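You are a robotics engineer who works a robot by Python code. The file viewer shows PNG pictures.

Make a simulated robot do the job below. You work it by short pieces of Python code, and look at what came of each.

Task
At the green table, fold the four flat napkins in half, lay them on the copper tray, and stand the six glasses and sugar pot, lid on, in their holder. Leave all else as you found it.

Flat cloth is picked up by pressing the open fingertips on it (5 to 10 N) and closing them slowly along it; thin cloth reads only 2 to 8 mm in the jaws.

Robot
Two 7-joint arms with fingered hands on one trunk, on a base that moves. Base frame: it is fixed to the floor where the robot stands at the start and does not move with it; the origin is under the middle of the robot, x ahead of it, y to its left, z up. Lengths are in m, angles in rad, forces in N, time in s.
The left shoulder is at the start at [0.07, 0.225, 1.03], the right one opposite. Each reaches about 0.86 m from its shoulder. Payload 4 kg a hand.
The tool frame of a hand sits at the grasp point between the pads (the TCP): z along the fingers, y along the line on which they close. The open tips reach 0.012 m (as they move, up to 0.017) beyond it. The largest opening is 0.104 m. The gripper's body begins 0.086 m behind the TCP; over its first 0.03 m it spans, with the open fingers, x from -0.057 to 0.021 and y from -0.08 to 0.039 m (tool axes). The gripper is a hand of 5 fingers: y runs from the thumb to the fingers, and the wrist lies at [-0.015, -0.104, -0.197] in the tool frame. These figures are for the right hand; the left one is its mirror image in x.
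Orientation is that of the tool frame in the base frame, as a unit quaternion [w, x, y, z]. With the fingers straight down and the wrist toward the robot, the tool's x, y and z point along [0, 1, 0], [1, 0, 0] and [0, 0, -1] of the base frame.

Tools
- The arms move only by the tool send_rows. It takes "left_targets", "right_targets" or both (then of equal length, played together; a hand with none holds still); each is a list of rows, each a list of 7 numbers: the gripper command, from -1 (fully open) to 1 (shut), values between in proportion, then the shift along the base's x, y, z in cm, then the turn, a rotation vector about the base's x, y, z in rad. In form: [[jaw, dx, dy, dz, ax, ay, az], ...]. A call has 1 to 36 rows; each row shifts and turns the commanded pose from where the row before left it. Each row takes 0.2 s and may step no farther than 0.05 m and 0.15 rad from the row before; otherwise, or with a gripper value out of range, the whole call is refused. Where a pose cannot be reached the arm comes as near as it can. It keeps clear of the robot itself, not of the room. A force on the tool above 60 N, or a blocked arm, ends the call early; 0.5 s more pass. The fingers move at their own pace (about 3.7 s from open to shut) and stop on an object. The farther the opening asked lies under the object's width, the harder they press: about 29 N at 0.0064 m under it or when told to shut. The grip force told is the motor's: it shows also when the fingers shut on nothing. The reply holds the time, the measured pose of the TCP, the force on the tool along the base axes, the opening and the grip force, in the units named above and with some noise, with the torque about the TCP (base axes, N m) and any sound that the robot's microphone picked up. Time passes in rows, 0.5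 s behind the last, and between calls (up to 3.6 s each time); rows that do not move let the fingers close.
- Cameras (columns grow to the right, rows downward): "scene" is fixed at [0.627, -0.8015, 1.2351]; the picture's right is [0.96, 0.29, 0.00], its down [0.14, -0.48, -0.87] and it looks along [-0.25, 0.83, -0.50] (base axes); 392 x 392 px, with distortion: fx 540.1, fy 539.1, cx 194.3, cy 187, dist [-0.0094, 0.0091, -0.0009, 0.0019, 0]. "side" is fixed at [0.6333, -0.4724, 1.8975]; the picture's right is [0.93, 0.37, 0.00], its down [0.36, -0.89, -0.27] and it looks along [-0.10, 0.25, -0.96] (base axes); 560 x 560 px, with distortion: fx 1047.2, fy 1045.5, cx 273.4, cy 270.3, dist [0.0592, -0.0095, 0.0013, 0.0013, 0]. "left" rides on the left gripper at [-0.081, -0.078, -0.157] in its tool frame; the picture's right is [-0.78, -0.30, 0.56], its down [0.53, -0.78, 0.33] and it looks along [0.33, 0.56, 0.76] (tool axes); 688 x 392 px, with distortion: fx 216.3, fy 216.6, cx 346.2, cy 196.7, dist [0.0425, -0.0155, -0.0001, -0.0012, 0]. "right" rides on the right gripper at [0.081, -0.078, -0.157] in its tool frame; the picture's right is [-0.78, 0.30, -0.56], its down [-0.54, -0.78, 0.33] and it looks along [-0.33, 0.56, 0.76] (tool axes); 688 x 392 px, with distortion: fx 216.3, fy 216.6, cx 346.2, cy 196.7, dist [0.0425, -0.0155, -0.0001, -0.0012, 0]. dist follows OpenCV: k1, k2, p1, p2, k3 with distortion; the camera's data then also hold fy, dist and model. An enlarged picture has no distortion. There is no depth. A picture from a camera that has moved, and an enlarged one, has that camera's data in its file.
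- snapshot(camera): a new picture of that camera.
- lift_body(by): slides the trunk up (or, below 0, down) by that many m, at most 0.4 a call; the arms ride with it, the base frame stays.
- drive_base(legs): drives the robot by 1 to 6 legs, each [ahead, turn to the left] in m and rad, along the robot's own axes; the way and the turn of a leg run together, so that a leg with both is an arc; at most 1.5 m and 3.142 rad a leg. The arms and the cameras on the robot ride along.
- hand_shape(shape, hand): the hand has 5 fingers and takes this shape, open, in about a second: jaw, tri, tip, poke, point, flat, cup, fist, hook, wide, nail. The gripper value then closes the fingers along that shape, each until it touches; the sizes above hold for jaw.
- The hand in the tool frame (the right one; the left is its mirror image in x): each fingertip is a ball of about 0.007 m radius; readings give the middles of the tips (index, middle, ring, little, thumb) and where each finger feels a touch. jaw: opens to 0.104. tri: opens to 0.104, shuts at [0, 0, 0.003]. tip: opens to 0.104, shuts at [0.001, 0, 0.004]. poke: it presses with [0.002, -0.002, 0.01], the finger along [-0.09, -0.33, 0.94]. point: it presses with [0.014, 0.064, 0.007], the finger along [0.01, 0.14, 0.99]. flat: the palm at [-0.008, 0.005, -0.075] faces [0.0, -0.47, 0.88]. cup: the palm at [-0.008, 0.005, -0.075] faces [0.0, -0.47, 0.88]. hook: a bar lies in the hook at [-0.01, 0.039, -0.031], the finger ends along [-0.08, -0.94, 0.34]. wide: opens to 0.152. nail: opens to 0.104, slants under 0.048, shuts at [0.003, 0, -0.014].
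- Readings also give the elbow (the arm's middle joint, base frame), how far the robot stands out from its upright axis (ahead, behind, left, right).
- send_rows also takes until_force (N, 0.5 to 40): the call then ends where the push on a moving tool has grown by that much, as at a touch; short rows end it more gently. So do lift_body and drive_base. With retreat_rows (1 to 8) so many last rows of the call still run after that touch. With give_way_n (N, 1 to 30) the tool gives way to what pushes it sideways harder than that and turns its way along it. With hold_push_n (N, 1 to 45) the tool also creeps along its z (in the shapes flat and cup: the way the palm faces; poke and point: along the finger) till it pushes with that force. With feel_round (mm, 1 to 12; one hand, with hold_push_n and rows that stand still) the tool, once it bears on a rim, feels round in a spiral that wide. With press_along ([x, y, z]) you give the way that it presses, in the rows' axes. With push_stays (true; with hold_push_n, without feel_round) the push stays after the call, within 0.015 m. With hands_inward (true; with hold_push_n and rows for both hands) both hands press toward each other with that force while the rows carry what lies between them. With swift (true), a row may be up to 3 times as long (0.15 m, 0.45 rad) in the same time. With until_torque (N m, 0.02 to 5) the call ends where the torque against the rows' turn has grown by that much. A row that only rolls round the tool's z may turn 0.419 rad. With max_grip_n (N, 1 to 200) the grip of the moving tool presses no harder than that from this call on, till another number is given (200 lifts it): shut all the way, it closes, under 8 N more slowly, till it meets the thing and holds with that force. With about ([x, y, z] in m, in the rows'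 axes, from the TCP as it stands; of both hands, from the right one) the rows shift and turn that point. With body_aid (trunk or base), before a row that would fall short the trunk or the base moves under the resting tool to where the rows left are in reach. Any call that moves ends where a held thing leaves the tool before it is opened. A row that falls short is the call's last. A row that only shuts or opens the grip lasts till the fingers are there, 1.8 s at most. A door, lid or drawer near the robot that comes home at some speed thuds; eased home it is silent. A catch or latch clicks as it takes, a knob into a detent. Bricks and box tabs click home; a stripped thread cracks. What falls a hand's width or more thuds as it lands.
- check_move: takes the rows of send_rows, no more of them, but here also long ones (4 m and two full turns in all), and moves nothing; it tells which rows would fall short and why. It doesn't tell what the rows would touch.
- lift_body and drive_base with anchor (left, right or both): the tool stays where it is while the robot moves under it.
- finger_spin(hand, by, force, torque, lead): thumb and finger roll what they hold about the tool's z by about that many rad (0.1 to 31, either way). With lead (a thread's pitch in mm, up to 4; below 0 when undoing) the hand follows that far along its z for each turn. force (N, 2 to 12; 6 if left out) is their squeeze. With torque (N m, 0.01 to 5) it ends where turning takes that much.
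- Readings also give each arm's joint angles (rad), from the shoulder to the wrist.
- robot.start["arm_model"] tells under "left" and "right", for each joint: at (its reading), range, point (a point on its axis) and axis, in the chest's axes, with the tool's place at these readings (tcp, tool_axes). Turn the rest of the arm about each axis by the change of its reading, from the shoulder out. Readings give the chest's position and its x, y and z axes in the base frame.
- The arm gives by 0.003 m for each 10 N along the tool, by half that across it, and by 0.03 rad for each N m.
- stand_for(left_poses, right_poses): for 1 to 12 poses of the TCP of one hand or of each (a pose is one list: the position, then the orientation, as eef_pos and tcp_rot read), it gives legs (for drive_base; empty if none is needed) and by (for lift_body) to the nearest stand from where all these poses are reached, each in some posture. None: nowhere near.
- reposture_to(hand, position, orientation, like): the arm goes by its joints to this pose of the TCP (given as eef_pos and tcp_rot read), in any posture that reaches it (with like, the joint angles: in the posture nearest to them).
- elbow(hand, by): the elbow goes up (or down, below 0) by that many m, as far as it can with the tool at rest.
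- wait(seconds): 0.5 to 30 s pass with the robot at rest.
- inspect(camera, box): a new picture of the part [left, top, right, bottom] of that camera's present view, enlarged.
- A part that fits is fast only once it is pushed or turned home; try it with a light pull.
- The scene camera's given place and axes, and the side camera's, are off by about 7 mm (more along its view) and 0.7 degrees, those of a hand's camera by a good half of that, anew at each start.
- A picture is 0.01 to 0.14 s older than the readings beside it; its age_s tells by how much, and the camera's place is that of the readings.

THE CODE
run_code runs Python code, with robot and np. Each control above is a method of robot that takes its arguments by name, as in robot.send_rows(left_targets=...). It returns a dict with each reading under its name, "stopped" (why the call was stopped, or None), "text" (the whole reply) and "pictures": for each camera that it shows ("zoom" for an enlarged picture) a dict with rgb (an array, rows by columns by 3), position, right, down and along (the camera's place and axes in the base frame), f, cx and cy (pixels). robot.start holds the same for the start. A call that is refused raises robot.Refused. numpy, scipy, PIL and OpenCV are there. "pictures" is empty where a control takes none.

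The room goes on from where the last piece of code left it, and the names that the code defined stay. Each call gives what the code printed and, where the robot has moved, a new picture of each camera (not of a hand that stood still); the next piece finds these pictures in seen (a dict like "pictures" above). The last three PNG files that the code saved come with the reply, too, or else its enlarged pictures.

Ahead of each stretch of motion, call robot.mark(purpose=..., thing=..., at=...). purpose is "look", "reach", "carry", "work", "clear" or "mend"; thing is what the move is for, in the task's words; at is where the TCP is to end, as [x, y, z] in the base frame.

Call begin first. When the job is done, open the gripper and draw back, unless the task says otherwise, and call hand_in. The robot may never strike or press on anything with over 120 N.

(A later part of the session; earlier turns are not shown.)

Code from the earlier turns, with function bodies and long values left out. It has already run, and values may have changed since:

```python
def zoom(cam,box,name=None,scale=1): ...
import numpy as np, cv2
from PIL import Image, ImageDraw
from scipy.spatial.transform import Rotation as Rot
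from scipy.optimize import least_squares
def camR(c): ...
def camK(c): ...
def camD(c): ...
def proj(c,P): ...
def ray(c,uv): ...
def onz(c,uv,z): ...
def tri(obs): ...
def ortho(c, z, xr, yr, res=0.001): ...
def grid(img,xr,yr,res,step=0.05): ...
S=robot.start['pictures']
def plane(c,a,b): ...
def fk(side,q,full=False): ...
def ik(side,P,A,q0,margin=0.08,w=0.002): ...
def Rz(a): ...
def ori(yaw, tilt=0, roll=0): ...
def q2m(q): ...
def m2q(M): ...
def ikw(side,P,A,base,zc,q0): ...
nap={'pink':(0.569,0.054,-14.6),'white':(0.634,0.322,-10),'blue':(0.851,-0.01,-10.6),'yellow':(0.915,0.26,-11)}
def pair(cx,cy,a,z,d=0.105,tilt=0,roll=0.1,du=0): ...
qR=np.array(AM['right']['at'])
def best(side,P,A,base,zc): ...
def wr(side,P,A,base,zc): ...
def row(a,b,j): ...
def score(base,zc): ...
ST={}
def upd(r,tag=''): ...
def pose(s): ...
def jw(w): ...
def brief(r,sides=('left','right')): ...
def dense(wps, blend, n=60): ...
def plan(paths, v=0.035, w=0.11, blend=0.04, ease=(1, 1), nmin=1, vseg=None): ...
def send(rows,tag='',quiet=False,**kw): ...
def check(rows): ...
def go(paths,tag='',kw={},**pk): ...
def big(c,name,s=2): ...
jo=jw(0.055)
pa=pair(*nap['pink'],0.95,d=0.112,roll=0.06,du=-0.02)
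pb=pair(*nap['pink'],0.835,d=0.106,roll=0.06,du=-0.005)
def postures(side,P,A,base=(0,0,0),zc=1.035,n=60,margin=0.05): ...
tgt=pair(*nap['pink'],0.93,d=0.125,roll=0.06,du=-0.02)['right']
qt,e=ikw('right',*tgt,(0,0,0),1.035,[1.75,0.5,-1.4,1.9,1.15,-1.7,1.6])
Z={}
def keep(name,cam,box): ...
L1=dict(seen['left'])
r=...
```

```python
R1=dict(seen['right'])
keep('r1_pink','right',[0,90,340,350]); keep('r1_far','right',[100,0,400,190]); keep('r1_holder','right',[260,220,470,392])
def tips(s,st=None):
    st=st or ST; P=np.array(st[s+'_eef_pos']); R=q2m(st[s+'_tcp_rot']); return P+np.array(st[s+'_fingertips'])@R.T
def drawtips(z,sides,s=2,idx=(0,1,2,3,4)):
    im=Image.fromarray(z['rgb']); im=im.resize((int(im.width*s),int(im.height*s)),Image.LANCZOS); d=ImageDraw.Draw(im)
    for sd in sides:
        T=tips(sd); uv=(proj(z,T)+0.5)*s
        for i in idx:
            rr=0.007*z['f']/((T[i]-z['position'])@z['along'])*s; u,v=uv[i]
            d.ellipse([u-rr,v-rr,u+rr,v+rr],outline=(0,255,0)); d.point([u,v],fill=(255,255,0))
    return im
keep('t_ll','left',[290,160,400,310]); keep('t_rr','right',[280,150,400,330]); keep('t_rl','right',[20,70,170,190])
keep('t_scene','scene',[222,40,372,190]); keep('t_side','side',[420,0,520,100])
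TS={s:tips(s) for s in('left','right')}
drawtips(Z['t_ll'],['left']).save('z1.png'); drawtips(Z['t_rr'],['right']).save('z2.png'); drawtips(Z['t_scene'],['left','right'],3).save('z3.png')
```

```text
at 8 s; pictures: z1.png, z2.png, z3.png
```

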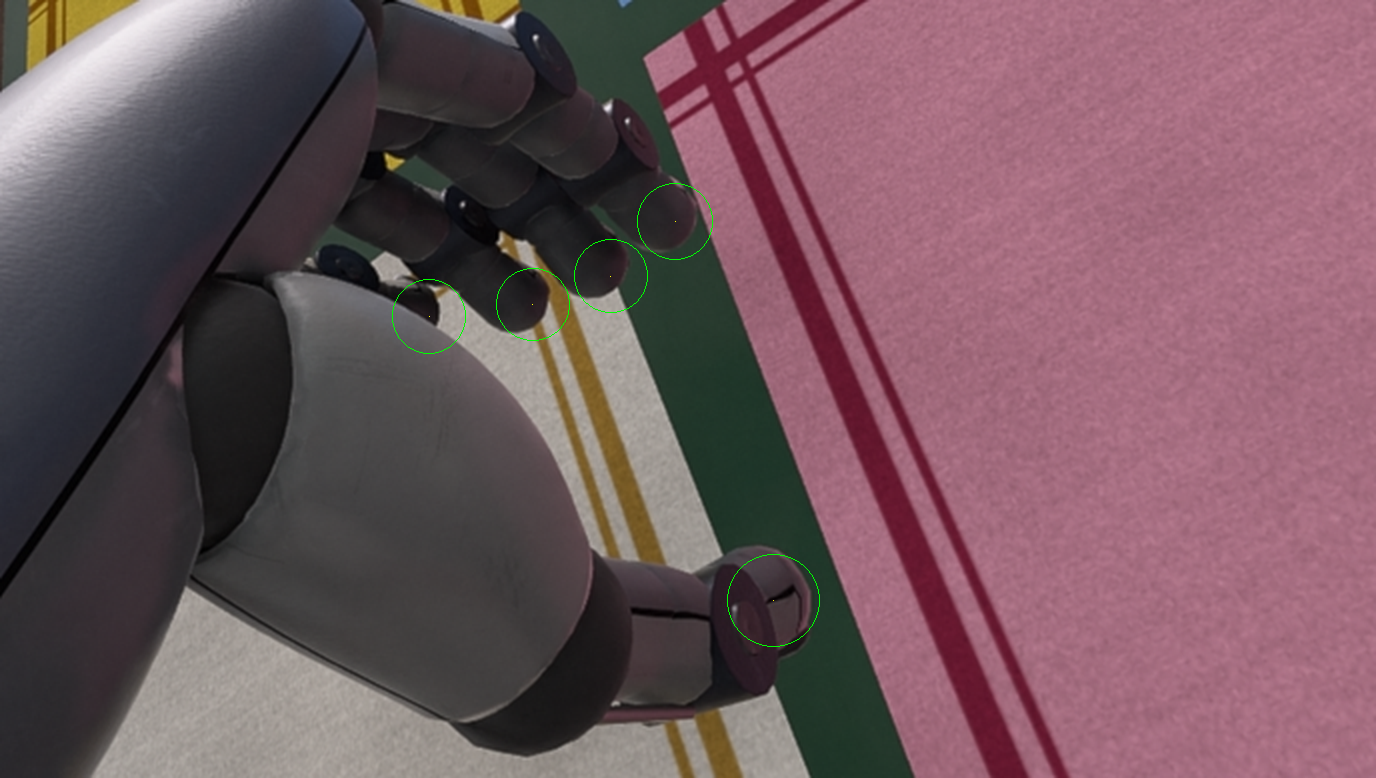

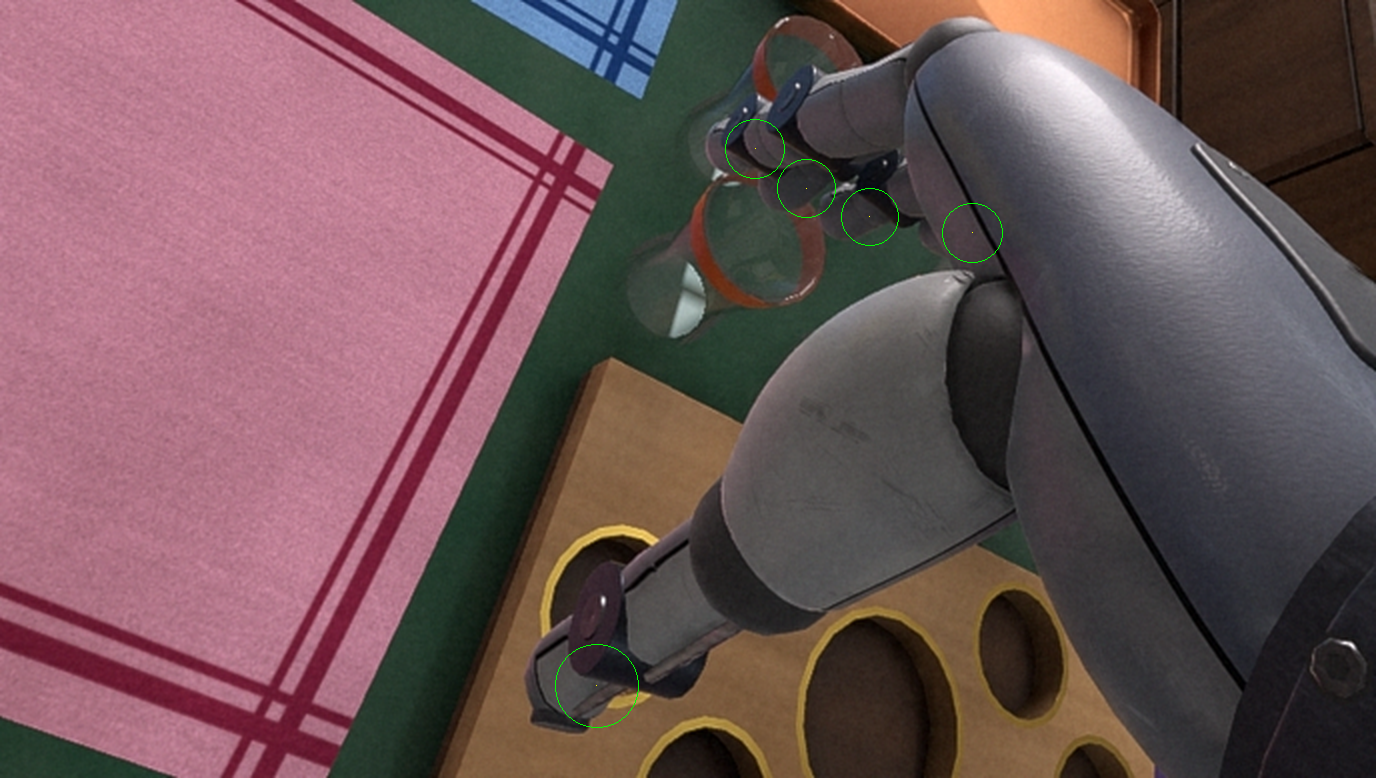

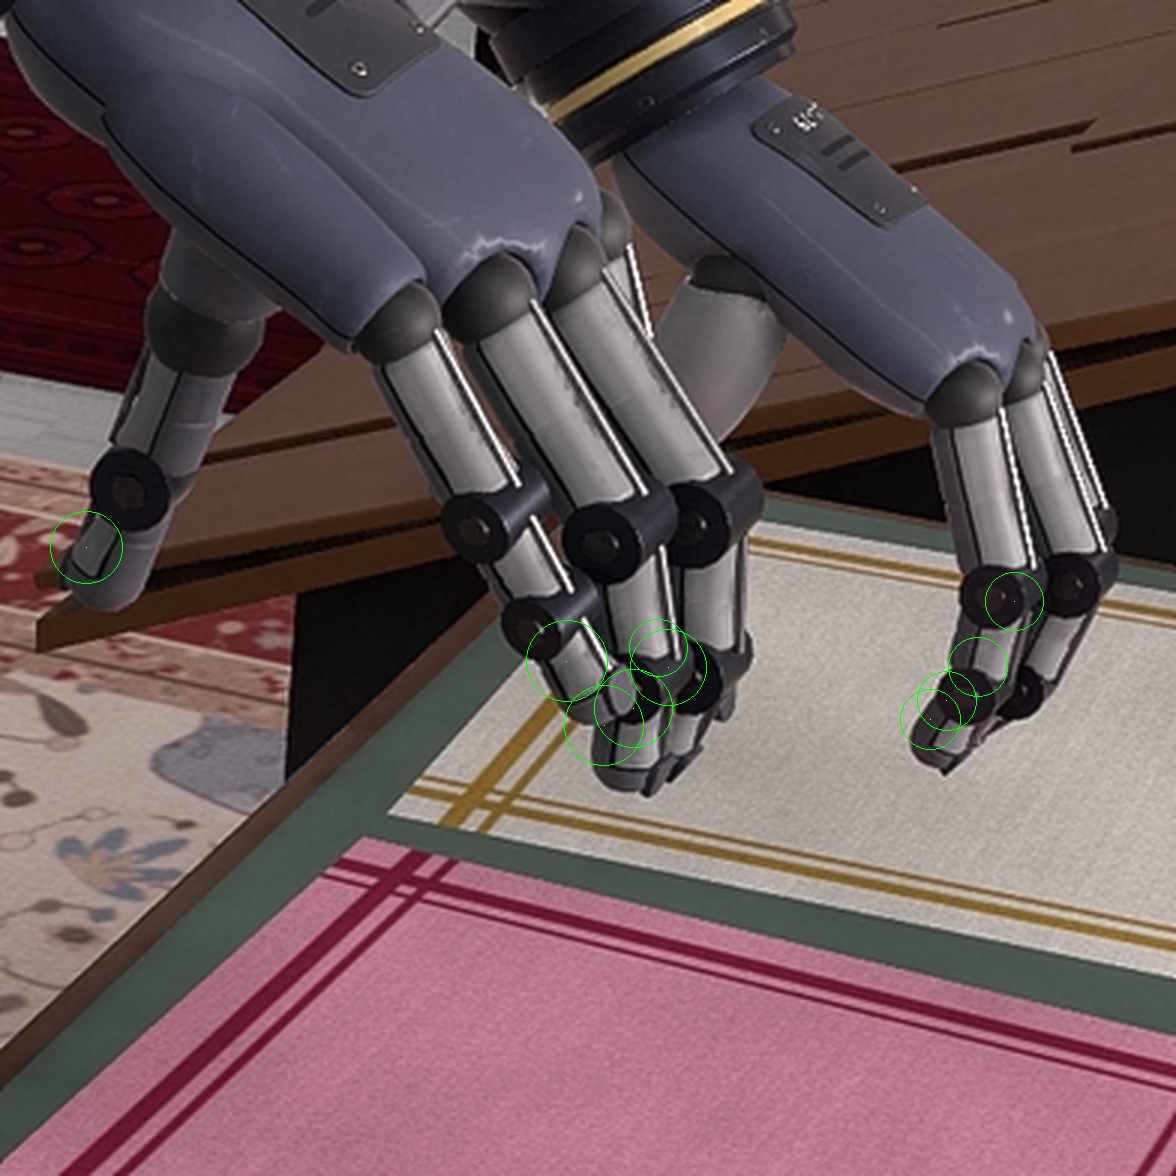

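```python
drawtips(Z['t_rl'],['left']).save('z1.png'); drawtips(Z['t_side'],['left'],1.5).save('z2.png')
o=ortho(Z['side_pink'],0.755,(0.39,0.75),(-0.13,0.23),0.0003); Image.fromarray(o).save('z3.png')
```

```text
at 8 s; pictures: z1.png, z2.png, z3.png
```

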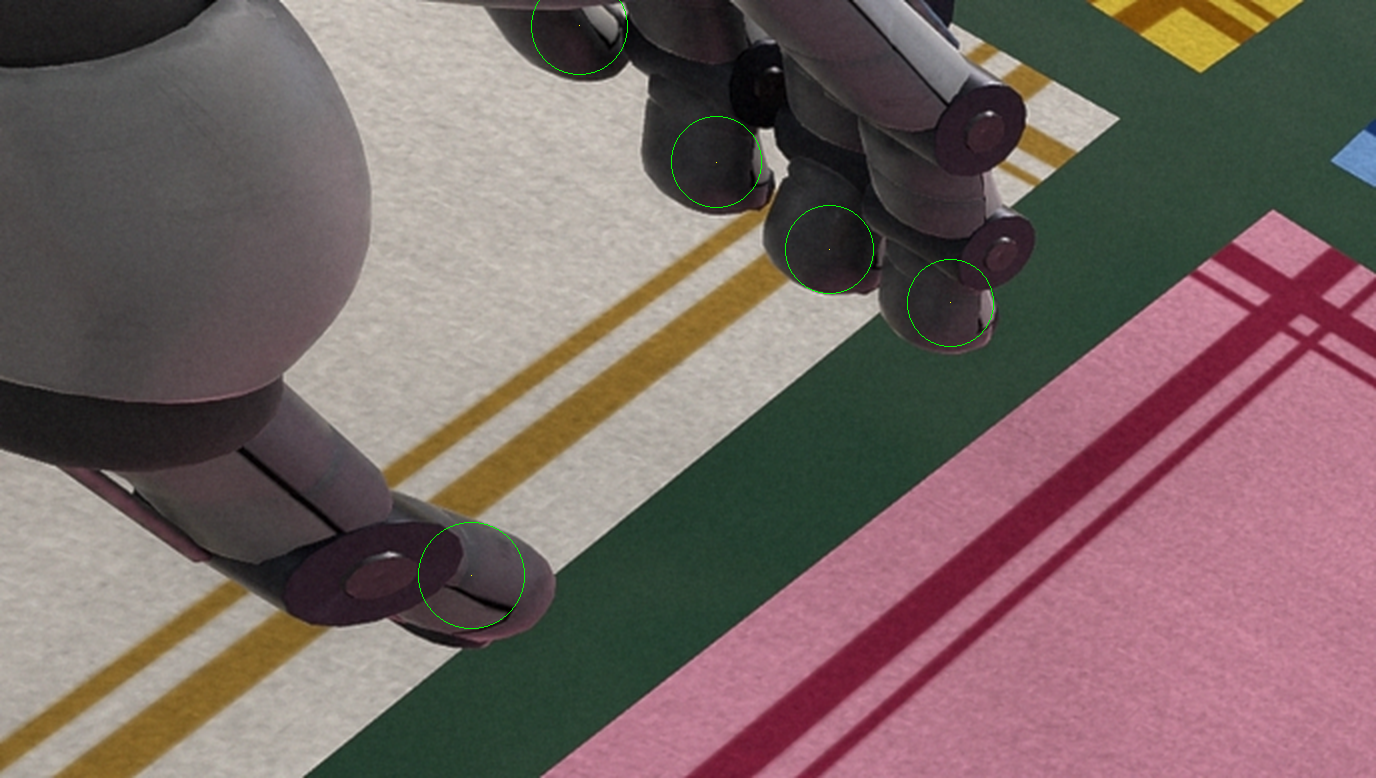

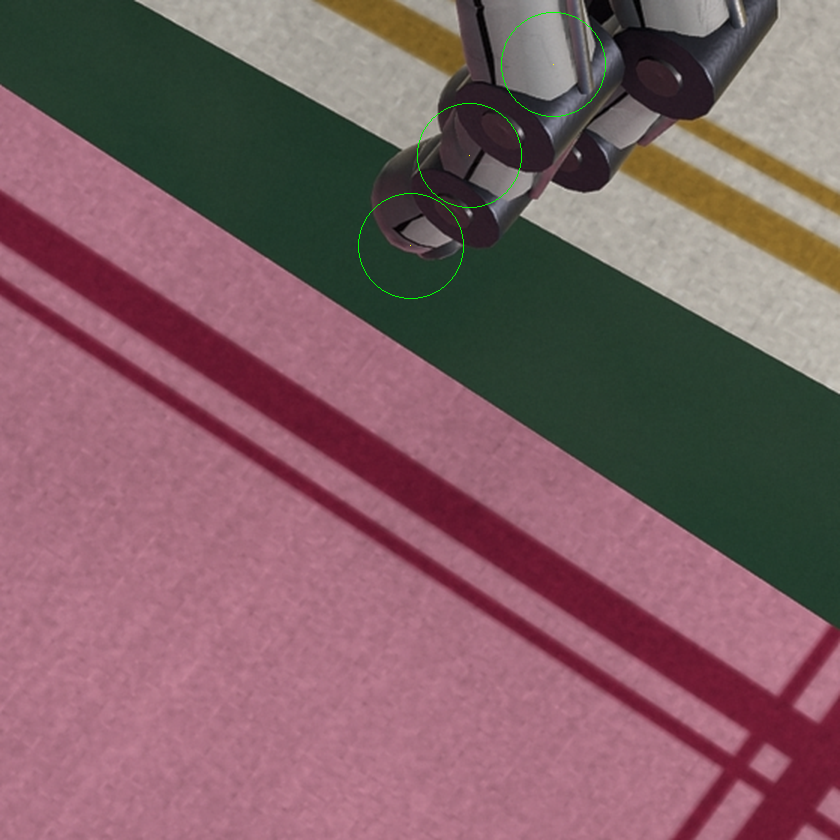

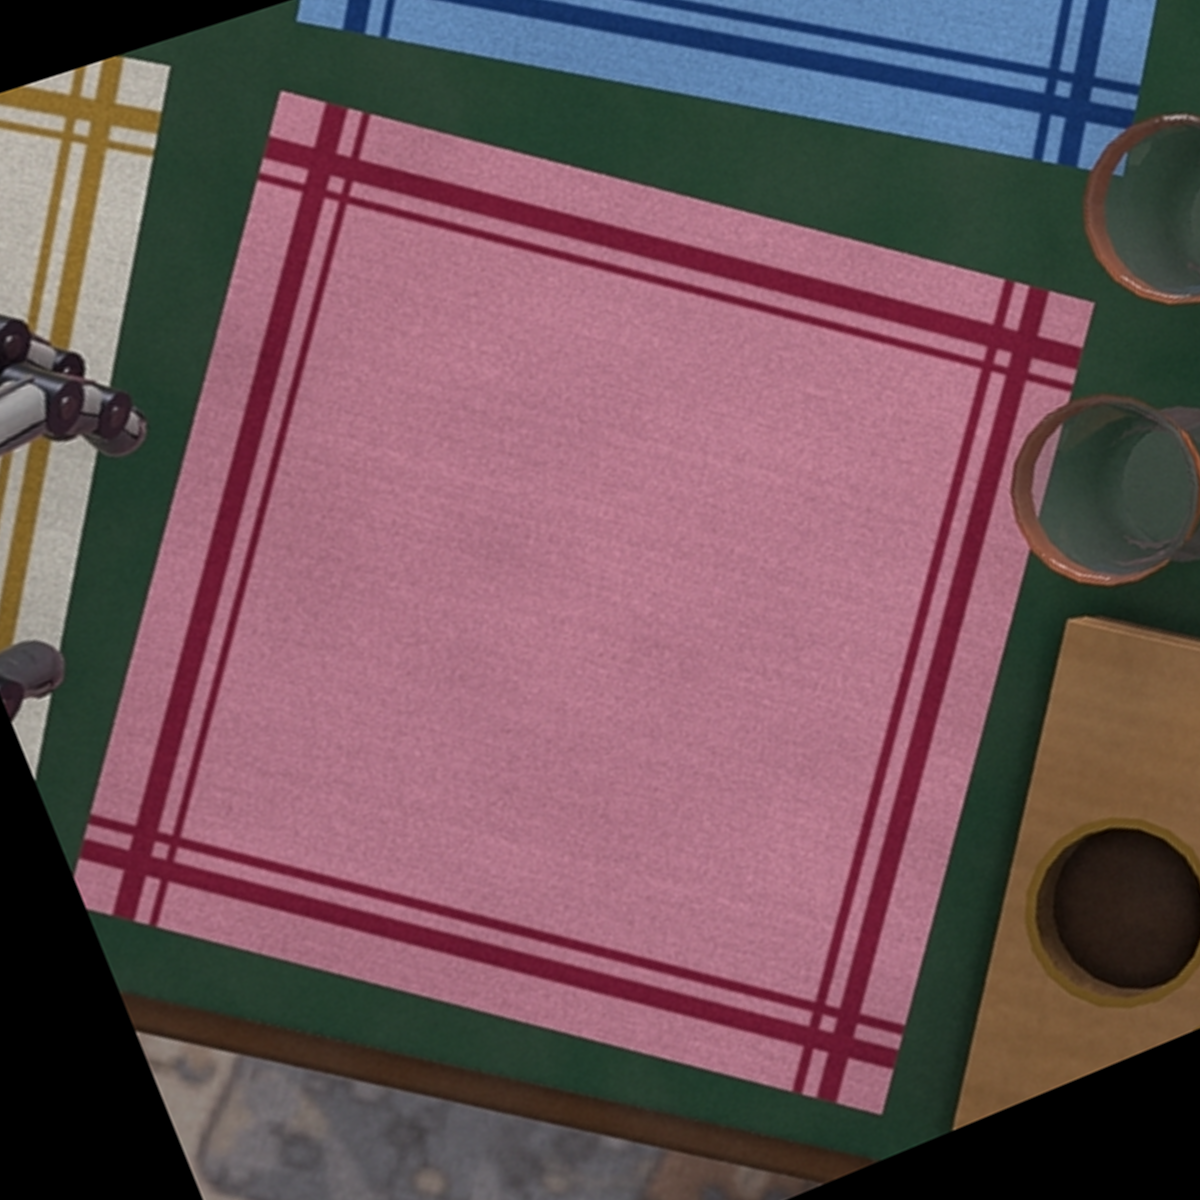

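```python
lib4='''
def patch(c,cen,z,ang,half,res):
    # rows along u (ang), columns along v
    s=np.arange(-half,half+1e-9,res); U,V=np.meshgrid(s,s,indexing='ij')
    u=np.array([np.cos(ang),np.sin(ang)]); v=np.array([-np.sin(ang),np.cos(ang)])
    P=np.c_[cen[0]+U.ravel()*u[0]+V.ravel()*v[0],cen[1]+U.ravel()*u[1]+V.ravel()*v[1],np.full(U.size,z)]
    Q=(P-np.array(c['position']))@camR(c).T
    uv=proj(c,P); H,W=c['rgb'].shape[:2]
    ok=((uv[:,0]>0)&(uv[:,0]<W-1)&(uv[:,1]>0)&(uv[:,1]<H-1)&(Q[:,2]>0.02)&(np.hypot(Q[:,0],Q[:,1])<2*Q[:,2])).reshape(U.shape)
    img=cv2.remap(c['rgb'],uv[:,0].reshape(U.shape).astype('f4'),uv[:,1].reshape(U.shape).astype('f4'),cv2.INTER_CUBIC)
    return img,ok,s,u,v
def match(c,cen,z,ang,tf,th,search,res=0.0004,feat=None):
    img,ok,s,u,v=patch(c,cen,z,ang,th+search,res)
    g=feat(img.astype('f4')) if feat else img.astype('f4').mean(2)
    st=np.arange(-th,th+1e-9,res); U,V=np.meshgrid(st,st,indexing='ij')
    T=np.mean([tf(U+a*res/3,V+b*res/3) for a in(-1,0,1) for b in(-1,0,1)],0).astype('f4'); T=cv2.GaussianBlur(T,(0,0),1.2)
    M=cv2.matchTemplate(g.astype('f4'),T,cv2.TM_CCOEFF_NORMED); i,j=np.unravel_index(M.argmax(),M.shape)
    if i in(0,M.shape[0]-1) or j in(0,M.shape[1]-1) or not ok[i:i+len(st),j:j+len(st)].all(): return None
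    di=0.5*(M[i-1,j]-M[i+1,j])/(M[i-1,j]-2*M[i,j]+M[i+1,j]); dj=0.5*(M[i,j-1]-M[i,j+1])/(M[i,j-1]-2*M[i,j]+M[i,j+1])
    a=s[0]+(i+di)*res-st[0]; b=s[0]+(j+dj)*res-st[0]
    return np.r_[np.array(cen[:2])+a*u+b*v,z],float(M[i,j])
def cross_t(su,sv):
    def f(U,V):
        a=-su*U; b=-sv*V
        d=(abs(a)<0.00315)|(abs(b)<0.00315)|(abs(a-0.0094)<0.0012)|(abs(b-0.0094)<0.0012)
        return 1.0-d
    return f
def ring_t(r,wd): return lambda U,V:(abs(np.hypot(U,V)-r)<wd/2)*1.0
CAL={k:np.zeros(6) for k in('left','right','side','scene')}
def fix(c,cam=None,cal=None):
    cam=cam or c['cam']; x=CAL[cam] if cal is None else cal; R=camR(c); U_,_,Vt=np.linalg.svd(R); R=U_@Vt
    R2=Rot.from_rotvec(x[3:]).as_matrix().T@R; d=dict(c); d['position']=np.array(c['position'])+x[:3]@R
    d['right'],d['down'],d['along']=R2; return d
'''
open('lib4.py','w').write(lib4); exec(lib4)
views={}
for k in ('left','right','scene','side'): views[k+'0']=dict(S[k],cam=k)
views['left1']=dict(L1,cam='left'); views['right1']=dict(R1,cam='right')
for k,z in Z.items():
    if not k.startswith('t_'): views[k]=z
OBS=[]  # (view dict, point name, uv, sigma_m)
guess={}
for n,(cx,cy,a) in nap.items():
    a=np.radians(a); u=np.array([np.cos(a),np.sin(a)]); v=np.array([-np.sin(a),np.cos(a)])
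    for su in(-1,1):
        for sv in(-1,1):
            name=f'{n}{su:+d}{sv:+d}'; cen=np.array([cx,cy])+0.1086*(su*u+sv*v); guess[name]=np.r_[cen,0.755]; out=[]
            for vn,c in views.items():
                m=match(c,cen,0.755,a,cross_t(su,sv),0.0145,0.022)
                if m and m[1]>0.8:
                    pix=np.linalg.norm(m[0]-c['position'])/c['f']/abs(ray(c,proj(c,m[0]))[0][2])
                    OBS.append((c,name,proj(c,m[0])[0],np.hypot(0.0002,0.25*pix),vn)); out.append('%s(%.4f,%.4f %.2f)'%(vn,*m[0][:2],m[1]))
            print(name,' '.join(out))
holes={'hA':(0.476,-0.108,0.0245),'hB':(0.512,-0.169,0.0245),'hC':(0.419,-0.148,0.0245),'hP':(0.451,-0.225,0.0362),'hD':(0.482,-0.302,0.0245),'hE':(0.390,-0.281,0.0245),'hF':(0.426,-0.342,0.0245)}
ringf=lambda im:(im[...,1]-im[...,2])/(im.sum(2)+60)
for n,(x,y,rr) in holes.items():
    guess[n]=np.array([x,y-0.005,0.777]); out=[]
    for vn,c in views.items():
        m=match(c,(x,y-0.005),0.777,0,ring_t(rr,0.0025),rr+0.004,0.015,feat=ringf)
        if m: out.append('%s(%.4f,%.4f %.2f)'%(vn,*m[0][:2],m[1]))
    print(n,' '.join(out))
```

```text
pink-1-1 right0(0.4390,-0.0262 0.97) scene0(0.4419,-0.0289 0.83) side0(0.4361,-0.0221 0.98) right1(0.4406,-0.0271 0.97) side_pink(0.4364,-0.0222 0.97) scene_holder(0.4424,-0.0295 0.84) scene_gl(0.4424,-0.0294 0.84) scene_nap(0.4424,-0.0295 0.84) r0_holder(0.4387,-0.0267 0.97) r0_pink(0.4386,-0.0267 0.97) r1_pink(0.4401,-0.0274 0.97) r1_holder(0.4402,-0.0275 0.96)
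pink-1+1 scene0(0.4952,0.1811 0.89) left1(0.4937,0.1812 0.98) right1(0.4952,0.1818 0.98) scene_nap(0.4958,0.1803 0.96) l1_pink(0.4935,0.1813 0.98) l1_white(0.4934,0.1812 0.97) r1_pink(0.4949,0.1815 0.97)
pink+1-1 left0(0.6512,-0.0837 0.96) scene0(0.6508,-0.0835 0.95) side0(0.6466,-0.0774 0.98) left1(0.6535,-0.0935 0.98) right1(0.6491,-0.0813 0.95) side_glA(0.6471,-0.0775 0.97) side_pink(0.6469,-0.0775 0.97) scene_gl(0.6511,-0.0839 0.96) scene_nap(0.6512,-0.0840 0.96) l1_pink(0.6534,-0.0934 0.98) r1_pink(0.6487,-0.0817 0.97)
pink+1+1 scene0(0.7043,0.1264 0.90) side0(0.7016,0.1336 0.98) left1(0.7113,0.1237 0.96) right1(0.7040,0.1271 0.97) side_pink(0.7018,0.1335 0.97) scene_nap(0.7048,0.1256 0.97) l1_pink(0.7109,0.1237 0.97) l1_far(0.7103,0.1238 0.98) r1_pink(0.7038,0.1268 0.97) r1_far(0.7035,0.1266 0.97)
white-1-1 scene0(0.5061,0.2316 0.85) scene_nap(0.5068,0.2306 0.95) l1_pink(0.5055,0.2337 0.97)
white-1+1 
white+1-1 
white+1+1 
blue-1-1 left0(0.7231,-0.0999 0.94) side0(0.7168,-0.0931 0.90) left1(0.7266,-0.1101 0.96) right1(0.7184,-0.0967 0.94) side_pink(0.7171,-0.0932 0.89) l1_pink(0.7264,-0.1100 0.97) l1_far(0.7258,-0.1097 0.98) r1_pink(0.7180,-0.0972 0.96) r1_far(0.7176,-0.0973 0.97)
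blue-1+1 left0(0.7654,0.1183 0.89) left1(0.7691,0.1106 0.95) right1(0.7588,0.1148 0.96) l1_pink(0.7686,0.1106 0.96) l1_far(0.7679,0.1108 0.98) r1_far(0.7582,0.1142 0.97)
blue+1-1 left0(0.9413,-0.1416 0.88) right0(0.9280,-0.1363 0.83) right1(0.9291,-0.1360 0.86) r0_gl(0.9280,-0.1376 0.97) r0_pink(0.9278,-0.1374 0.97) r1_pink(0.9290,-0.1366 0.95) r1_far(0.9285,-0.1369 0.97)
blue+1+1 left1(0.9906,0.0683 0.83) right1(0.9700,0.0750 0.89) l1_pink(0.9899,0.0683 0.88) l1_far(0.9885,0.0686 0.97) r1_far(0.9695,0.0743 0.98)
yellow-1-1 right1(0.7748,0.1773 0.92) r1_far(0.7743,0.1768 0.91)
yellow-1+1 
yellow+1-1 left1(1.0049,0.1223 0.80) right1(0.9836,0.1262 0.88) l1_pink(1.0041,0.1222 0.84) l1_far(1.0027,0.1224 0.93) l1_g6(1.0019,0.1222 0.92) r1_far(0.9832,0.1256 0.93)
yellow+1+1 l1_far(1.0565,0.3404 0.92)
hA left0(0.4802,-0.1209 0.34) right0(0.4831,-0.1156 0.58) scene0(0.4832,-0.1143 0.55) side0(0.4788,-0.1129 0.52) right1(0.4830,-0.1198 0.33) side_holderL(0.4806,-0.1152 0.38) side_pink(0.4806,-0.1146 0.40) scene_holder(0.4840,-0.1156 0.45) scene_gl(0.4840,-0.1157 0.42) scene_nap(0.4860,-0.1168 0.42) r0_holder(0.4831,-0.1173 0.45) r0_pink(0.4830,-0.1177 0.44) r1_pink(0.4831,-0.1194 0.31) r1_holder(0.4841,-0.1188 0.30)
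hB left0(0.5148,-0.1815 0.37) right0(0.5175,-0.1748 0.62) scene0(0.5181,-0.1742 0.57) side0(0.5133,-0.1723 0.53) side_holderL(0.5150,-0.1746 0.37) side_pink(0.5145,-0.1741 0.40) scene_holder(0.5197,-0.1760 0.43) scene_gl(0.5198,-0.1761 0.43) scene_nap(0.5203,-0.1762 0.42) r0_holder(0.5170,-0.1760 0.51) r0_gl(0.5165,-0.1770 0.45) r0_pink(0.5168,-0.1760 0.50)
hC right0(0.4269,-0.1547 0.58) scene0(0.4273,-0.1537 0.57) side0(0.4225,-0.1519 0.54) right1(0.4270,-0.1580 0.59) side_holderL(0.4248,-0.1541 0.37) scene_holder(0.4280,-0.1544 0.48) r0_holder(0.4269,-0.1565 0.44) r1_holder(0.4275,-0.1580 0.45)
hP right0(0.4574,-0.2298 0.60) scene0(0.4591,-0.2294 0.54) side0(0.4538,-0.2274 0.46) right1(0.4574,-0.2324 0.57) scene_holder(0.4615,-0.2311 0.44) r0_holder(0.4567,-0.2307 0.44) r1_pink(0.4573,-0.2331 0.56) r1_holder(0.4580,-0.2328 0.47)
hD right0(0.4874,-0.3040 0.60) scene0(0.4903,-0.3037 0.61) side0(0.4842,-0.3024 0.53) right1(0.4878,-0.3057 0.54) side_holderR(0.4861,-0.3044 0.33) scene_holder(0.4909,-0.3050 0.47) r0_holder(0.4875,-0.3055 0.57) r1_holder(0.4882,-0.3077 0.54)
hE right0(0.3975,-0.2843 0.61) scene0(0.3992,-0.2839 0.59) side0(0.3935,-0.2821 0.52) right1(0.3977,-0.2868 0.54) side_holderR(0.3961,-0.2836 0.38) scene_holder(0.4014,-0.2857 0.45) r0_holder(0.3970,-0.2855 0.51) r1_holder(0.3987,-0.2869 0.46)
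hF right0(0.4313,-0.3428 0.60) scene0(0.4338,-0.3433 0.54) side0(0.4279,-0.3415 0.51) right1(0.4317,-0.3454 0.55) side_holderR(0.4304,-0.3426 0.36) scene_holder(0.4361,-0.3449 0.44) r0_holder(0.4313,-0.3444 0.61) r1_holder(0.4316,-0.3465 0.48)
at 8 s; pictures: none, as the robot has not moved
```

```python
tiles=[]
for vn in ('side_holderL','scene_holder','r0_holder','r1_holder','left0'):
    img,ok,s,u,v=patch(views[vn],(0.427,-0.155) if vn!='left0' else (0.515,-0.18),0.777,0,0.04,0.0003)
    im=img.astype('f4'); f=(im[...,1]-im[...,2])/(im.sum(2)+10)
    tiles.append(np.vstack([img,np.repeat(np.clip(f*900,0,255)[...,None],3,2).astype('u1')]))
Image.fromarray(np.hstack(tiles)).save('z1.png')
```

```text
at 8 s; pictures: z1.png
```

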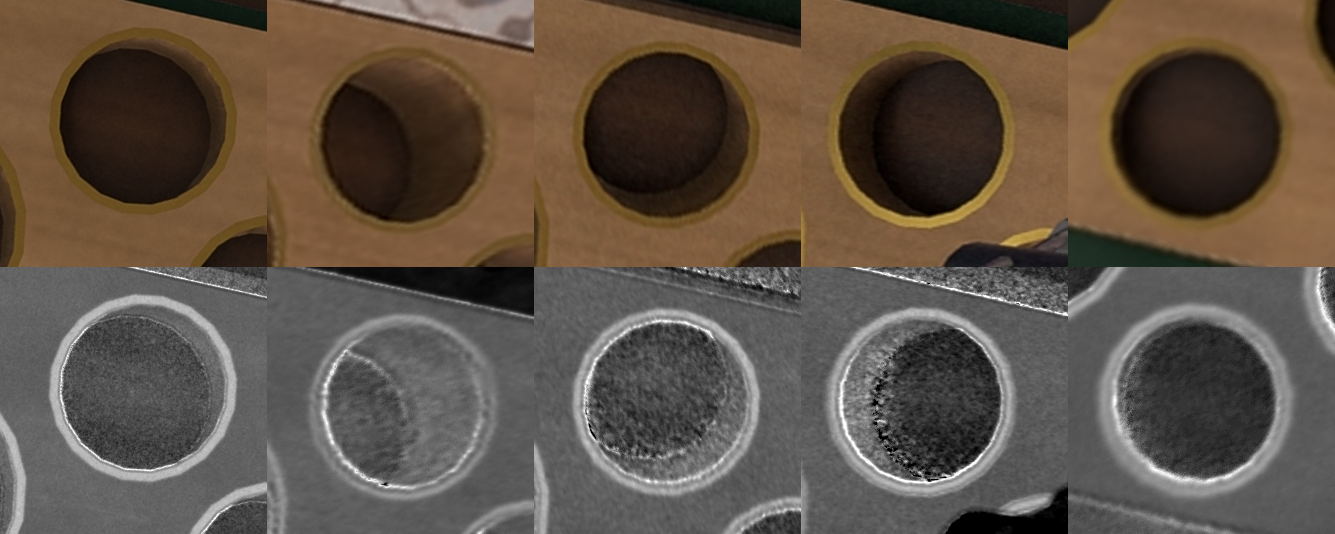

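```python
lib5='''
from scipy.ndimage import map_coordinates, gaussian_filter
def circfit(c,cen,z,r0,feat,sign=-1,win=0.003,res=0.0003,it=3,fixr=False,sm=1.2,mask=None):
    cen=np.array(cen[:2],float); r=r0
    for k in range(it):
        img,ok,s,u,v=patch(c,cen,z,0,r0+win+0.003,res); g=gaussian_filter(feat(img.astype('f4')),sm)
        th=np.linspace(0,2*np.pi,120,endpoint=False); w_=win if k==0 else win*0.6; rs=np.arange(r-w_,r+w_,res/3)
        I=(np.outer(np.cos(th),rs)-s[0])/res; J=(np.outer(np.sin(th),rs)-s[0])/res
        prof=map_coordinates(g,[I,J],order=3); okk=map_coordinates(ok*1.0,[I,J],order=0).min(1)>0
        if mask is not None: okk&=mask(th)
        if okk.sum()<40: return None
        gr=sign*np.gradient(prof,axis=1); re=rs[gr.argmax(1)]; pts=np.c_[re*np.cos(th),re*np.sin(th)][okk]
        f=lambda x:np.hypot(pts[:,0]-x[0],pts[:,1]-x[1])-(r0 if fixr else x[2])
        so=least_squares(f,[0,0,r],loss='cauchy',f_scale=0.0004,x_scale=0.001); cen=cen+so.x[:2]; r=r0 if fixr else so.x[2]
    return np.r_[cen,z],r,float(np.mean(abs(so.fun)<0.0006)*okk.mean())
'''
open('lib5.py','w').write(lib5); exec(lib5)
ringf=lambda im:(im[...,1]-im[...,2])/(im.sum(2)+10)
OBS=[o for o in OBS if not o[1].startswith('h')]
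for n,(x,y,rr) in holes.items():
    ro=0.0277 if n!='hP' else 0.0387; out=[]
    for vn,c in views.items():
        m=match(c,(x+0.004,y-0.005),0.777,0,ring_t(ro-0.0014,0.003),ro+0.002,0.015,feat=lambda im:np.clip(ringf(im),0.13,0.22))
        if m and m[1]>0.45:
            f=circfit(c,m[0],0.777,ro,ringf,win=0.002)
            if f and f[2]>0.75:
                pix=np.linalg.norm(f[0]-c['position'])/c['f']/abs(ray(c,proj(c,f[0]))[0][2])
                OBS.append((c,n,proj(c,f[0])[0],np.hypot(0.0002,0.25*pix),vn)); out.append('%s(%.4f,%.4f r%.4f %.2f)'%(vn,*f[0][:2],f[1],f[2]))
    print(n,' '.join(out))
TOBS=[]
def tob(vn,s,side,d,sig=0.0008):
    for i,uv in d.items(): TOBS.append((Z[vn],TS[side][i],np.array(uv)/s-0.5,sig,vn+side[0]+str(i)))
tob('t_ll',2,'left',{0:(662,216),1:(594,264),2:(515,299),4:(763,592)})
tob('t_rr',2,'right',{0:(735,147),1:(787,184),2:(847,214),4:(567,684)})
tob('t_scene',3,'right',{4:(103,574),2:(628,757),3:(585,688)},0.0012); tob('t_scene',3,'left',{0:(936,742)},0.0012)
tob('t_rl',2,'left',{0:(938,300),1:(818,243),2:(700,160),4:(496,580)},0.0012)
tob('t_side',1.5,'left',{0:(426,202)},0.001)
def perr(c,P,uv):
    d=ray(c,uv)[0]; X=P-c['position']; e=X-d*(X@d); return np.array([e@c['right'],e@c['down'],e@c['along']])
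def BA(OBS,TOBS,verbose=True,zprior=None):
    names=sorted({o[1] for o in OBS}); cams=['left','right','side','scene']
    # pose groups of hand cameras
    def gkey(c): return (c['cam'],)+tuple(np.round(c['position'],3)) 
    groups=[]
    def gi(c):
        if c['cam'] in('side','scene'): return -1
        for i,g in enumerate(groups):
            if g[0]==c['cam'] and np.linalg.norm(g[1]-c['position'])<0.002: return i
        groups.append((c['cam'],np.array(c['position']))); return len(groups)-1
    def prep(c,uv):
        R=camR(c); U_,_,Vt=np.linalg.svd(R); R=U_@Vt; return R,np.array(c['position']),camR(c)@ray(c,uv)[0]
    A=[(cams.index(o[0]['cam']),gi(o[0]),names.index(o[1]))+prep(o[0],o[2])+(o[3],) for o in OBS]
    B=[(cams.index(o[0]['cam']),gi(o[0]) if o[4][2]!=o[4][-2] or o[4][3]!=o[4][2] else -1,o[1])+prep(o[0],o[2])+(o[3],) for o in TOBS]
    nP=len(names); nG=len(groups); isH=np.array([n.startswith('h') for n in names])*1
    def res1(L,P,cal,gx):
        ci=np.array([a[0] for a in L]); g=np.array([a[1] for a in L]); R=np.array([a[3] for a in L]); p=np.array([a[4] for a in L]); dc=np.array([a[5] for a in L]); sg=np.array([a[6] for a in L])
        x=cal[ci]+np.where(g[:,None]>=0,gx[g],0); X=np.einsum('nij,nj->ni',R,P-p)-x[:,:3]; X=Rot.from_rotvec(x[:,3:]).inv().apply(X)
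        dc=dc/np.linalg.norm(dc,axis=1,keepdims=True); return (X-dc*(X*dc).sum(1,keepdims=True))/sg[:,None]
    def unpack(x):
        cal=x[:24].reshape(4,6); zz=x[24:26]; xy=x[26:26+2*nP].reshape(-1,2); gx=x[26+2*nP:].reshape(-1,6); return cal,zz,np.c_[xy,zz[isH]],gx
    sc=np.array([[.0025]*3+[.004]*3]*2+[[.005,.005,.009]+[.008]*3]*2)
    def f(x):
        cal,zz,P,gx=unpack(x)
        r=[res1(A,P[[a[2] for a in A]],cal,gx).ravel(),res1(B,np.array([b[2] for b in B]),cal,gx).ravel(),(cal/sc).ravel(),(gx/([.0005]*3+[.0012]*3)).ravel()]
        if zprior: r.append([(zz[0]-zprior[0])/zprior[1]])
        return np.concatenate(r)
    x0=np.r_[np.zeros(24),0.755,0.777,np.array([guess[n][:2] for n in names]).ravel(),np.zeros(6*nG)]
    so=least_squares(f,x0,x_scale=0.001,loss='soft_l1',f_scale=2); cal,zz,P,gx=unpack(so.x)
    cov=np.linalg.inv(so.jac.T@so.jac); sd=np.sqrt(np.diag(cov))
    for i,k in enumerate(cams): CAL[k]=cal[i].copy(); print(k,np.round(cal[i]*1000,1),'+-',np.round(sd[6*i:6*i+6]*1000,1))
    print('z',zz,sd[24:26],'xy sd',sd[26:30],'rms',np.sqrt(np.mean(so.fun[:3*len(A)]**2)*1.5)); print('groups',np.round(gx*1000,1))
    if verbose:
        rb=res1(B,np.array([b[2] for b in B]),cal,gx)
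        print([(o[4],round(float(np.linalg.norm(e)*o[3]*1000),1)) for o,e in zip(TOBS,rb)])
    return dict(zip(names,P))
PT=BA(OBS,TOBS)
for k,v in PT.items(): print(k,v)
```

```text
hA side0(0.4791,-0.1129 r0.0279 1.00) side_holderL(0.4795,-0.1131 r0.0280 1.00) side_pink(0.4793,-0.1131 r0.0279 1.00) scene_nap(0.4847,-0.1152 r0.0278 0.98) r0_holder(0.4838,-0.1163 r0.0279 1.00) r0_pink(0.4836,-0.1164 r0.0279 1.00)
hB side0(0.5134,-0.1725 r0.0279 1.00) side_holderL(0.5138,-0.1726 r0.0280 1.00) side_pink(0.5137,-0.1726 r0.0279 1.00) scene_holder(0.5192,-0.1744 r0.0278 1.00) scene_gl(0.5191,-0.1744 r0.0278 1.00) scene_nap(0.5191,-0.1745 r0.0278 1.00) r0_holder(0.5178,-0.1759 r0.0278 1.00) r0_gl(0.5177,-0.1760 r0.0279 1.00) r0_pink(0.5177,-0.1759 r0.0278 1.00)
hC side_holderL(0.4232,-0.1522 r0.0280 1.00) r0_holder(0.4273,-0.1555 r0.0279 1.00) r1_holder(0.4277,-0.1591 r0.0283 0.87)
hP scene_holder(0.4599,-0.2293 r0.0398 0.99) r0_holder(0.4579,-0.2307 r0.0399 0.99)
hD side0(0.4845,-0.3025 r0.0279 1.00) side_holderR(0.4849,-0.3027 r0.0279 1.00) scene_holder(0.4908,-0.3041 r0.0278 1.00) r1_holder(0.4884,-0.3084 r0.0278 0.97)
hE side0(0.3939,-0.2822 r0.0279 1.00) side_holderR(0.3942,-0.2824 r0.0280 1.00) scene_holder(0.4006,-0.2841 r0.0278 1.00) r0_holder(0.3979,-0.2856 r0.0279 0.99) r1_holder(0.3980,-0.2885 r0.0278 1.00)
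hF scene0(0.4347,-0.3430 r0.0279 0.98) side0(0.4282,-0.3416 r0.0279 1.00) side_holderR(0.4286,-0.3418 r0.0279 1.00) scene_holder(0.4350,-0.3433 r0.0277 1.00) r1_holder(0.4322,-0.3474 r0.0277 1.00)
left [ 2.4  1.4  3.4 -2.2  0.4 -1.6] +- [0.6 0.6 0.8 2.1 2.  1.8]
right [ 4.   0.6 -3.3  0.9  3.7 -1. ] +- [0.5 0.5 0.8 1.6 1.6 1.4]
side [-1.5 -1.6  1.4 -6.1  0.3  0.7] +- [3.1 3.  2.  2.6 2.6 1.5]
scene [-7.9 -6.5 -4.3 -2.4  4.3  1.8] +- [1.5 1.3 1.9 1.4 1.7 1.6]
z [0.7597 0.7854] [0.0007 0.0007] xy sd [0.0015 0.0008 0.0013 0.0007] rms 0.35853766299321527
groups [[ 0.  -0.3  0.2  0.1  0.2  0. ]
 [-0.   0.2 -0.7  0.2  0.  -0.1]
 [-0.1 -0.   0.   0.1 -0.7 -0.1]
 [ 0.3  0.1  0.1 -0.4  0.7 -0.2]]
[('t_lll0', 0.8), ('t_lll1', 0.7), ('t_lll2', 0.6), ('t_lll4', 1.0), ('t_rrr0', 0.3), ('t_rrr1', 0.9), ('t_rrr2', 0.4), ('t_rrr4', 1.7), ('t_scener4', 0.8), ('t_scener2', 0.9), ('t_scener3', 0.8), ('t_scenel0', 1.5), ('t_rll0', 0.8), ('t_rll1', 1.4), ('t_rll2', 1.1), ('t_rll4', 2.5), ('t_sidel0', 0.7)]
blue+1+1 [0.9691 0.0713 0.7597]
blue+1-1 [ 0.9295 -0.1407  0.7597]
blue-1+1 [0.7572 0.1112 0.7597]
blue-1-1 [ 0.7172 -0.1008  0.7597]
hA [ 0.4817 -0.1217  0.7854]
hB [ 0.5156 -0.1805  0.7854]
hC [ 0.4261 -0.1604  0.7854]
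hD [ 0.4867 -0.3092  0.7854]
hE [ 0.397  -0.2891  0.7854]
hF [ 0.4309 -0.3479  0.7854]
hP [ 0.4563 -0.2348  0.7854]
pink+1+1 [0.7021 0.1236 0.7597]
pink+1-1 [ 0.6476 -0.0853  0.7597]
pink-1+1 [0.4933 0.1783 0.7597]
pink-1-1 [ 0.4386 -0.0306  0.7597]
white-1-1 [0.5045 0.2289 0.7597]
yellow+1+1 [1.0333 0.3324 0.7597]
yellow+1-1 [0.9819 0.1227 0.7597]
yellow-1-1 [0.7729 0.1738 0.7597]
at 8 s; pictures: none, as the robot has not moved
```

```python
def napfit(n):
    ks=[k for k in PT if k.startswith(n)]; sg=np.array([[int(k[-4:-2]),int(k[-2:])] for k in ks]); Q=np.array([PT[k][:2] for k in ks])
    f=lambda x:(x[:2]+x[3]*(sg@np.array([[np.cos(x[2]),np.sin(x[2])],[-np.sin(x[2]),np.cos(x[2])]]))-Q).ravel()
    s=least_squares(f,[*nap[n][:2],np.radians(nap[n][2]),0.108]); print(n,s.x,np.abs(s.fun).max()); return (s.x[0],s.x[1],np.degrees(s.x[2]))
for n in('pink','blue','yellow'): nap[n]=napfit(n)
print(nap)
ZT=0.7597
PK=dict(d=0.106,roll=0.06,tilt=0.025)
p1=pair(*nap['pink'],0.85,du=-0.015,**PK); p2=pair(*nap['pink'],0.80,du=-0.003,**PK); p3=pair(*nap['pink'],ZT+0.017,**PK)
robot.mark(purpose='reach',thing='pink napkin',at=[float(x) for x in p3['right'][0]])
pl=pose('left')
rows=plan({'left':[((pl[0]*2+p2['left'][0])/3,p2['left'][1],jo),p2['left']+(jo,),p3['left']+(jo,)],'right':[p1['right']+(jo,),p2['right']+(jo,),p3['right']+(jo,)]},v=0.018)
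for x in rows['right_targets']: x[0]=jo
print(len(rows['right_targets']),check(rows))
r=send(rows,'pink_down')
for s in p3: print(s,(pose(s)[0]-p3[s][0])*1000,tips(s))
```

```text
pink [ 0.5704  0.0465 -0.2558  0.108 ] 5.738420311629522e-05
blue [ 0.8433 -0.0148 -0.1858  0.1079] 0.00016370542196741944
yellow [ 0.9029  0.253  -0.239   0.1078] 0.0002360921256939763
{'pink': (np.float64(0.5703963499343062), np.float64(0.046493287073861425), np.float64(-14.656916624095931)), 'white': (0.634, 0.322, -10), 'blue': (np.float64(0.8432688691112448), np.float64(-0.014758782059973824), np.float64(-10.645991173933728)), 'yellow': (np.float64(0.9029388363132591), np.float64(0.2530450476528449), np.float64(-13.693176449869604))}
11 True
t 10.8 stopped: None
  left [0.5971, 0.1491, 0.7772] [0.024, 0.792, 0.61, -0.015] F [-0.8, -0.2, 0.6] w 0.0545 g 0.1
  right [0.5434, -0.0554, 0.7789] [-0.007, 0.79, 0.612, 0.034] F [1.4, -0.9, 5.6] w 0.0545 g 0.0
  > right_touch: [-, -, -, [-0.0438, 0.0363, -0.0093], -]
  > left joints allow a turn about the tool's z of: [3.142, -2.618]
  > right joints allow a turn about the tool's z of: [1.571, -4.189]
  > robot x, y, heading: [0.0008, -0.0002, 0.002]
left [-0.1176  0.0561  0.5   ] [[0.6291 0.1342 0.7747]
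 [0.6321 0.151  0.7729]
 [0.6381 0.1663 0.7762]
 [0.644  0.1807 0.7881]
 [0.5635 0.1574 0.7741]]
right [-0.1751  0.6573  2.2   ] [[ 0.5786 -0.0581  0.7764]
 [ 0.5741 -0.0745  0.7748]
 [ 0.5704 -0.09    0.7785]
 [ 0.5685 -0.1054  0.7892]
 [ 0.5094 -0.0457  0.7745]]
at 11 s; pictures: scene, right, left, side
```

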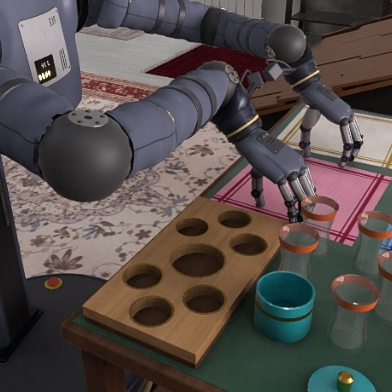

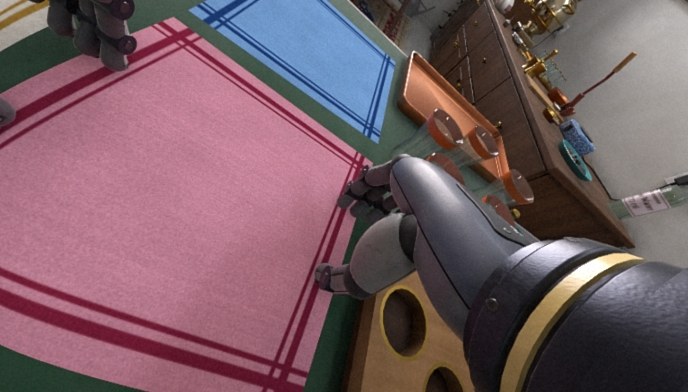

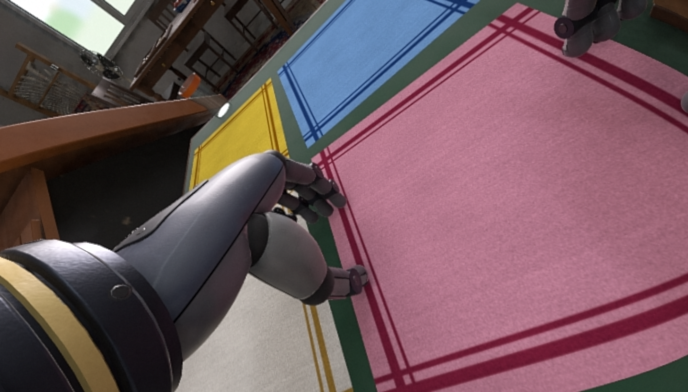

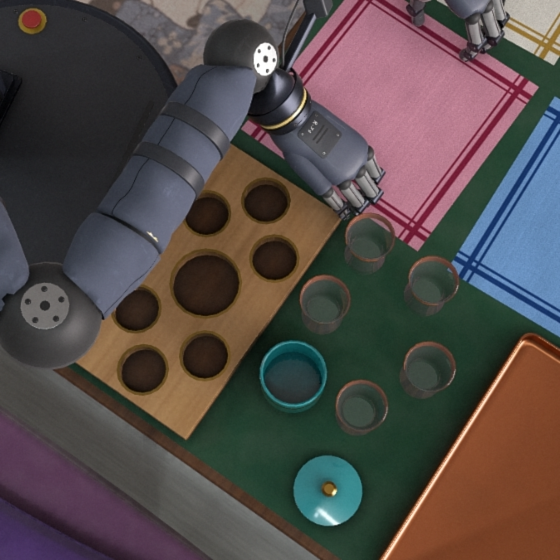

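```python
def pair2(n,z,dl,dr,rl,rr,tilt=0.025,du=0):
    c=nap[n] if isinstance(n,str) else n
    return {'left':pair(*c,z,d=dl,roll=rl,tilt=tilt,du=du)['left'],'right':pair(*c,z,d=dr,roll=rr,tilt=tilt,du=du)['right']}
pm=pair2('pink',ZT+0.021,0.108,0.099,0.075,0.06); p3=pair2('pink',ZT+0.016,0.110,0.094,0.085,0.06)
robot.mark(purpose='mend',thing='pink napkin',at=[float(x) for x in p3['right'][0]])
pm['left']=(pm['left'][0]-[0,0,0.004],pm['left'][1])
r=go({s:[pm[s]+(jo,),p3[s]+(jo,)] for s in p3},'pink_shift',v=0.006,blend=0.004)
z=zoom('side',[290,150,410,270],'z1.png',1.5)
```

```text
t 12.1 stopped: None
  left [0.5986, 0.1534, 0.7755] [0.037, 0.79, 0.612, -0.024] F [-1.4, -0.5, -0.2] w 0.0545 g 0.0
  right [0.5465, -0.0453, 0.7739] [-0.008, 0.791, 0.611, 0.029] F [-0.9, -0.7, 0.3] w 0.0545 g 0.1
  > left joints allow a turn about the tool's z of: [2.967, -2.618]
  > right joints allow a turn about the tool's z of: [1.571, -4.189]
  > robot x, y, heading: [0.0008, -0.0002, 0.002]
  err left [ 0.4  0.5 -0.2] [ 0.001 -0.004  0.004]
  err right [-0.1 -0.9 -1.8] [-0.004  0.003 -0.   ]
at 12 s; pictures: scene, right, left, side, z1.png
```

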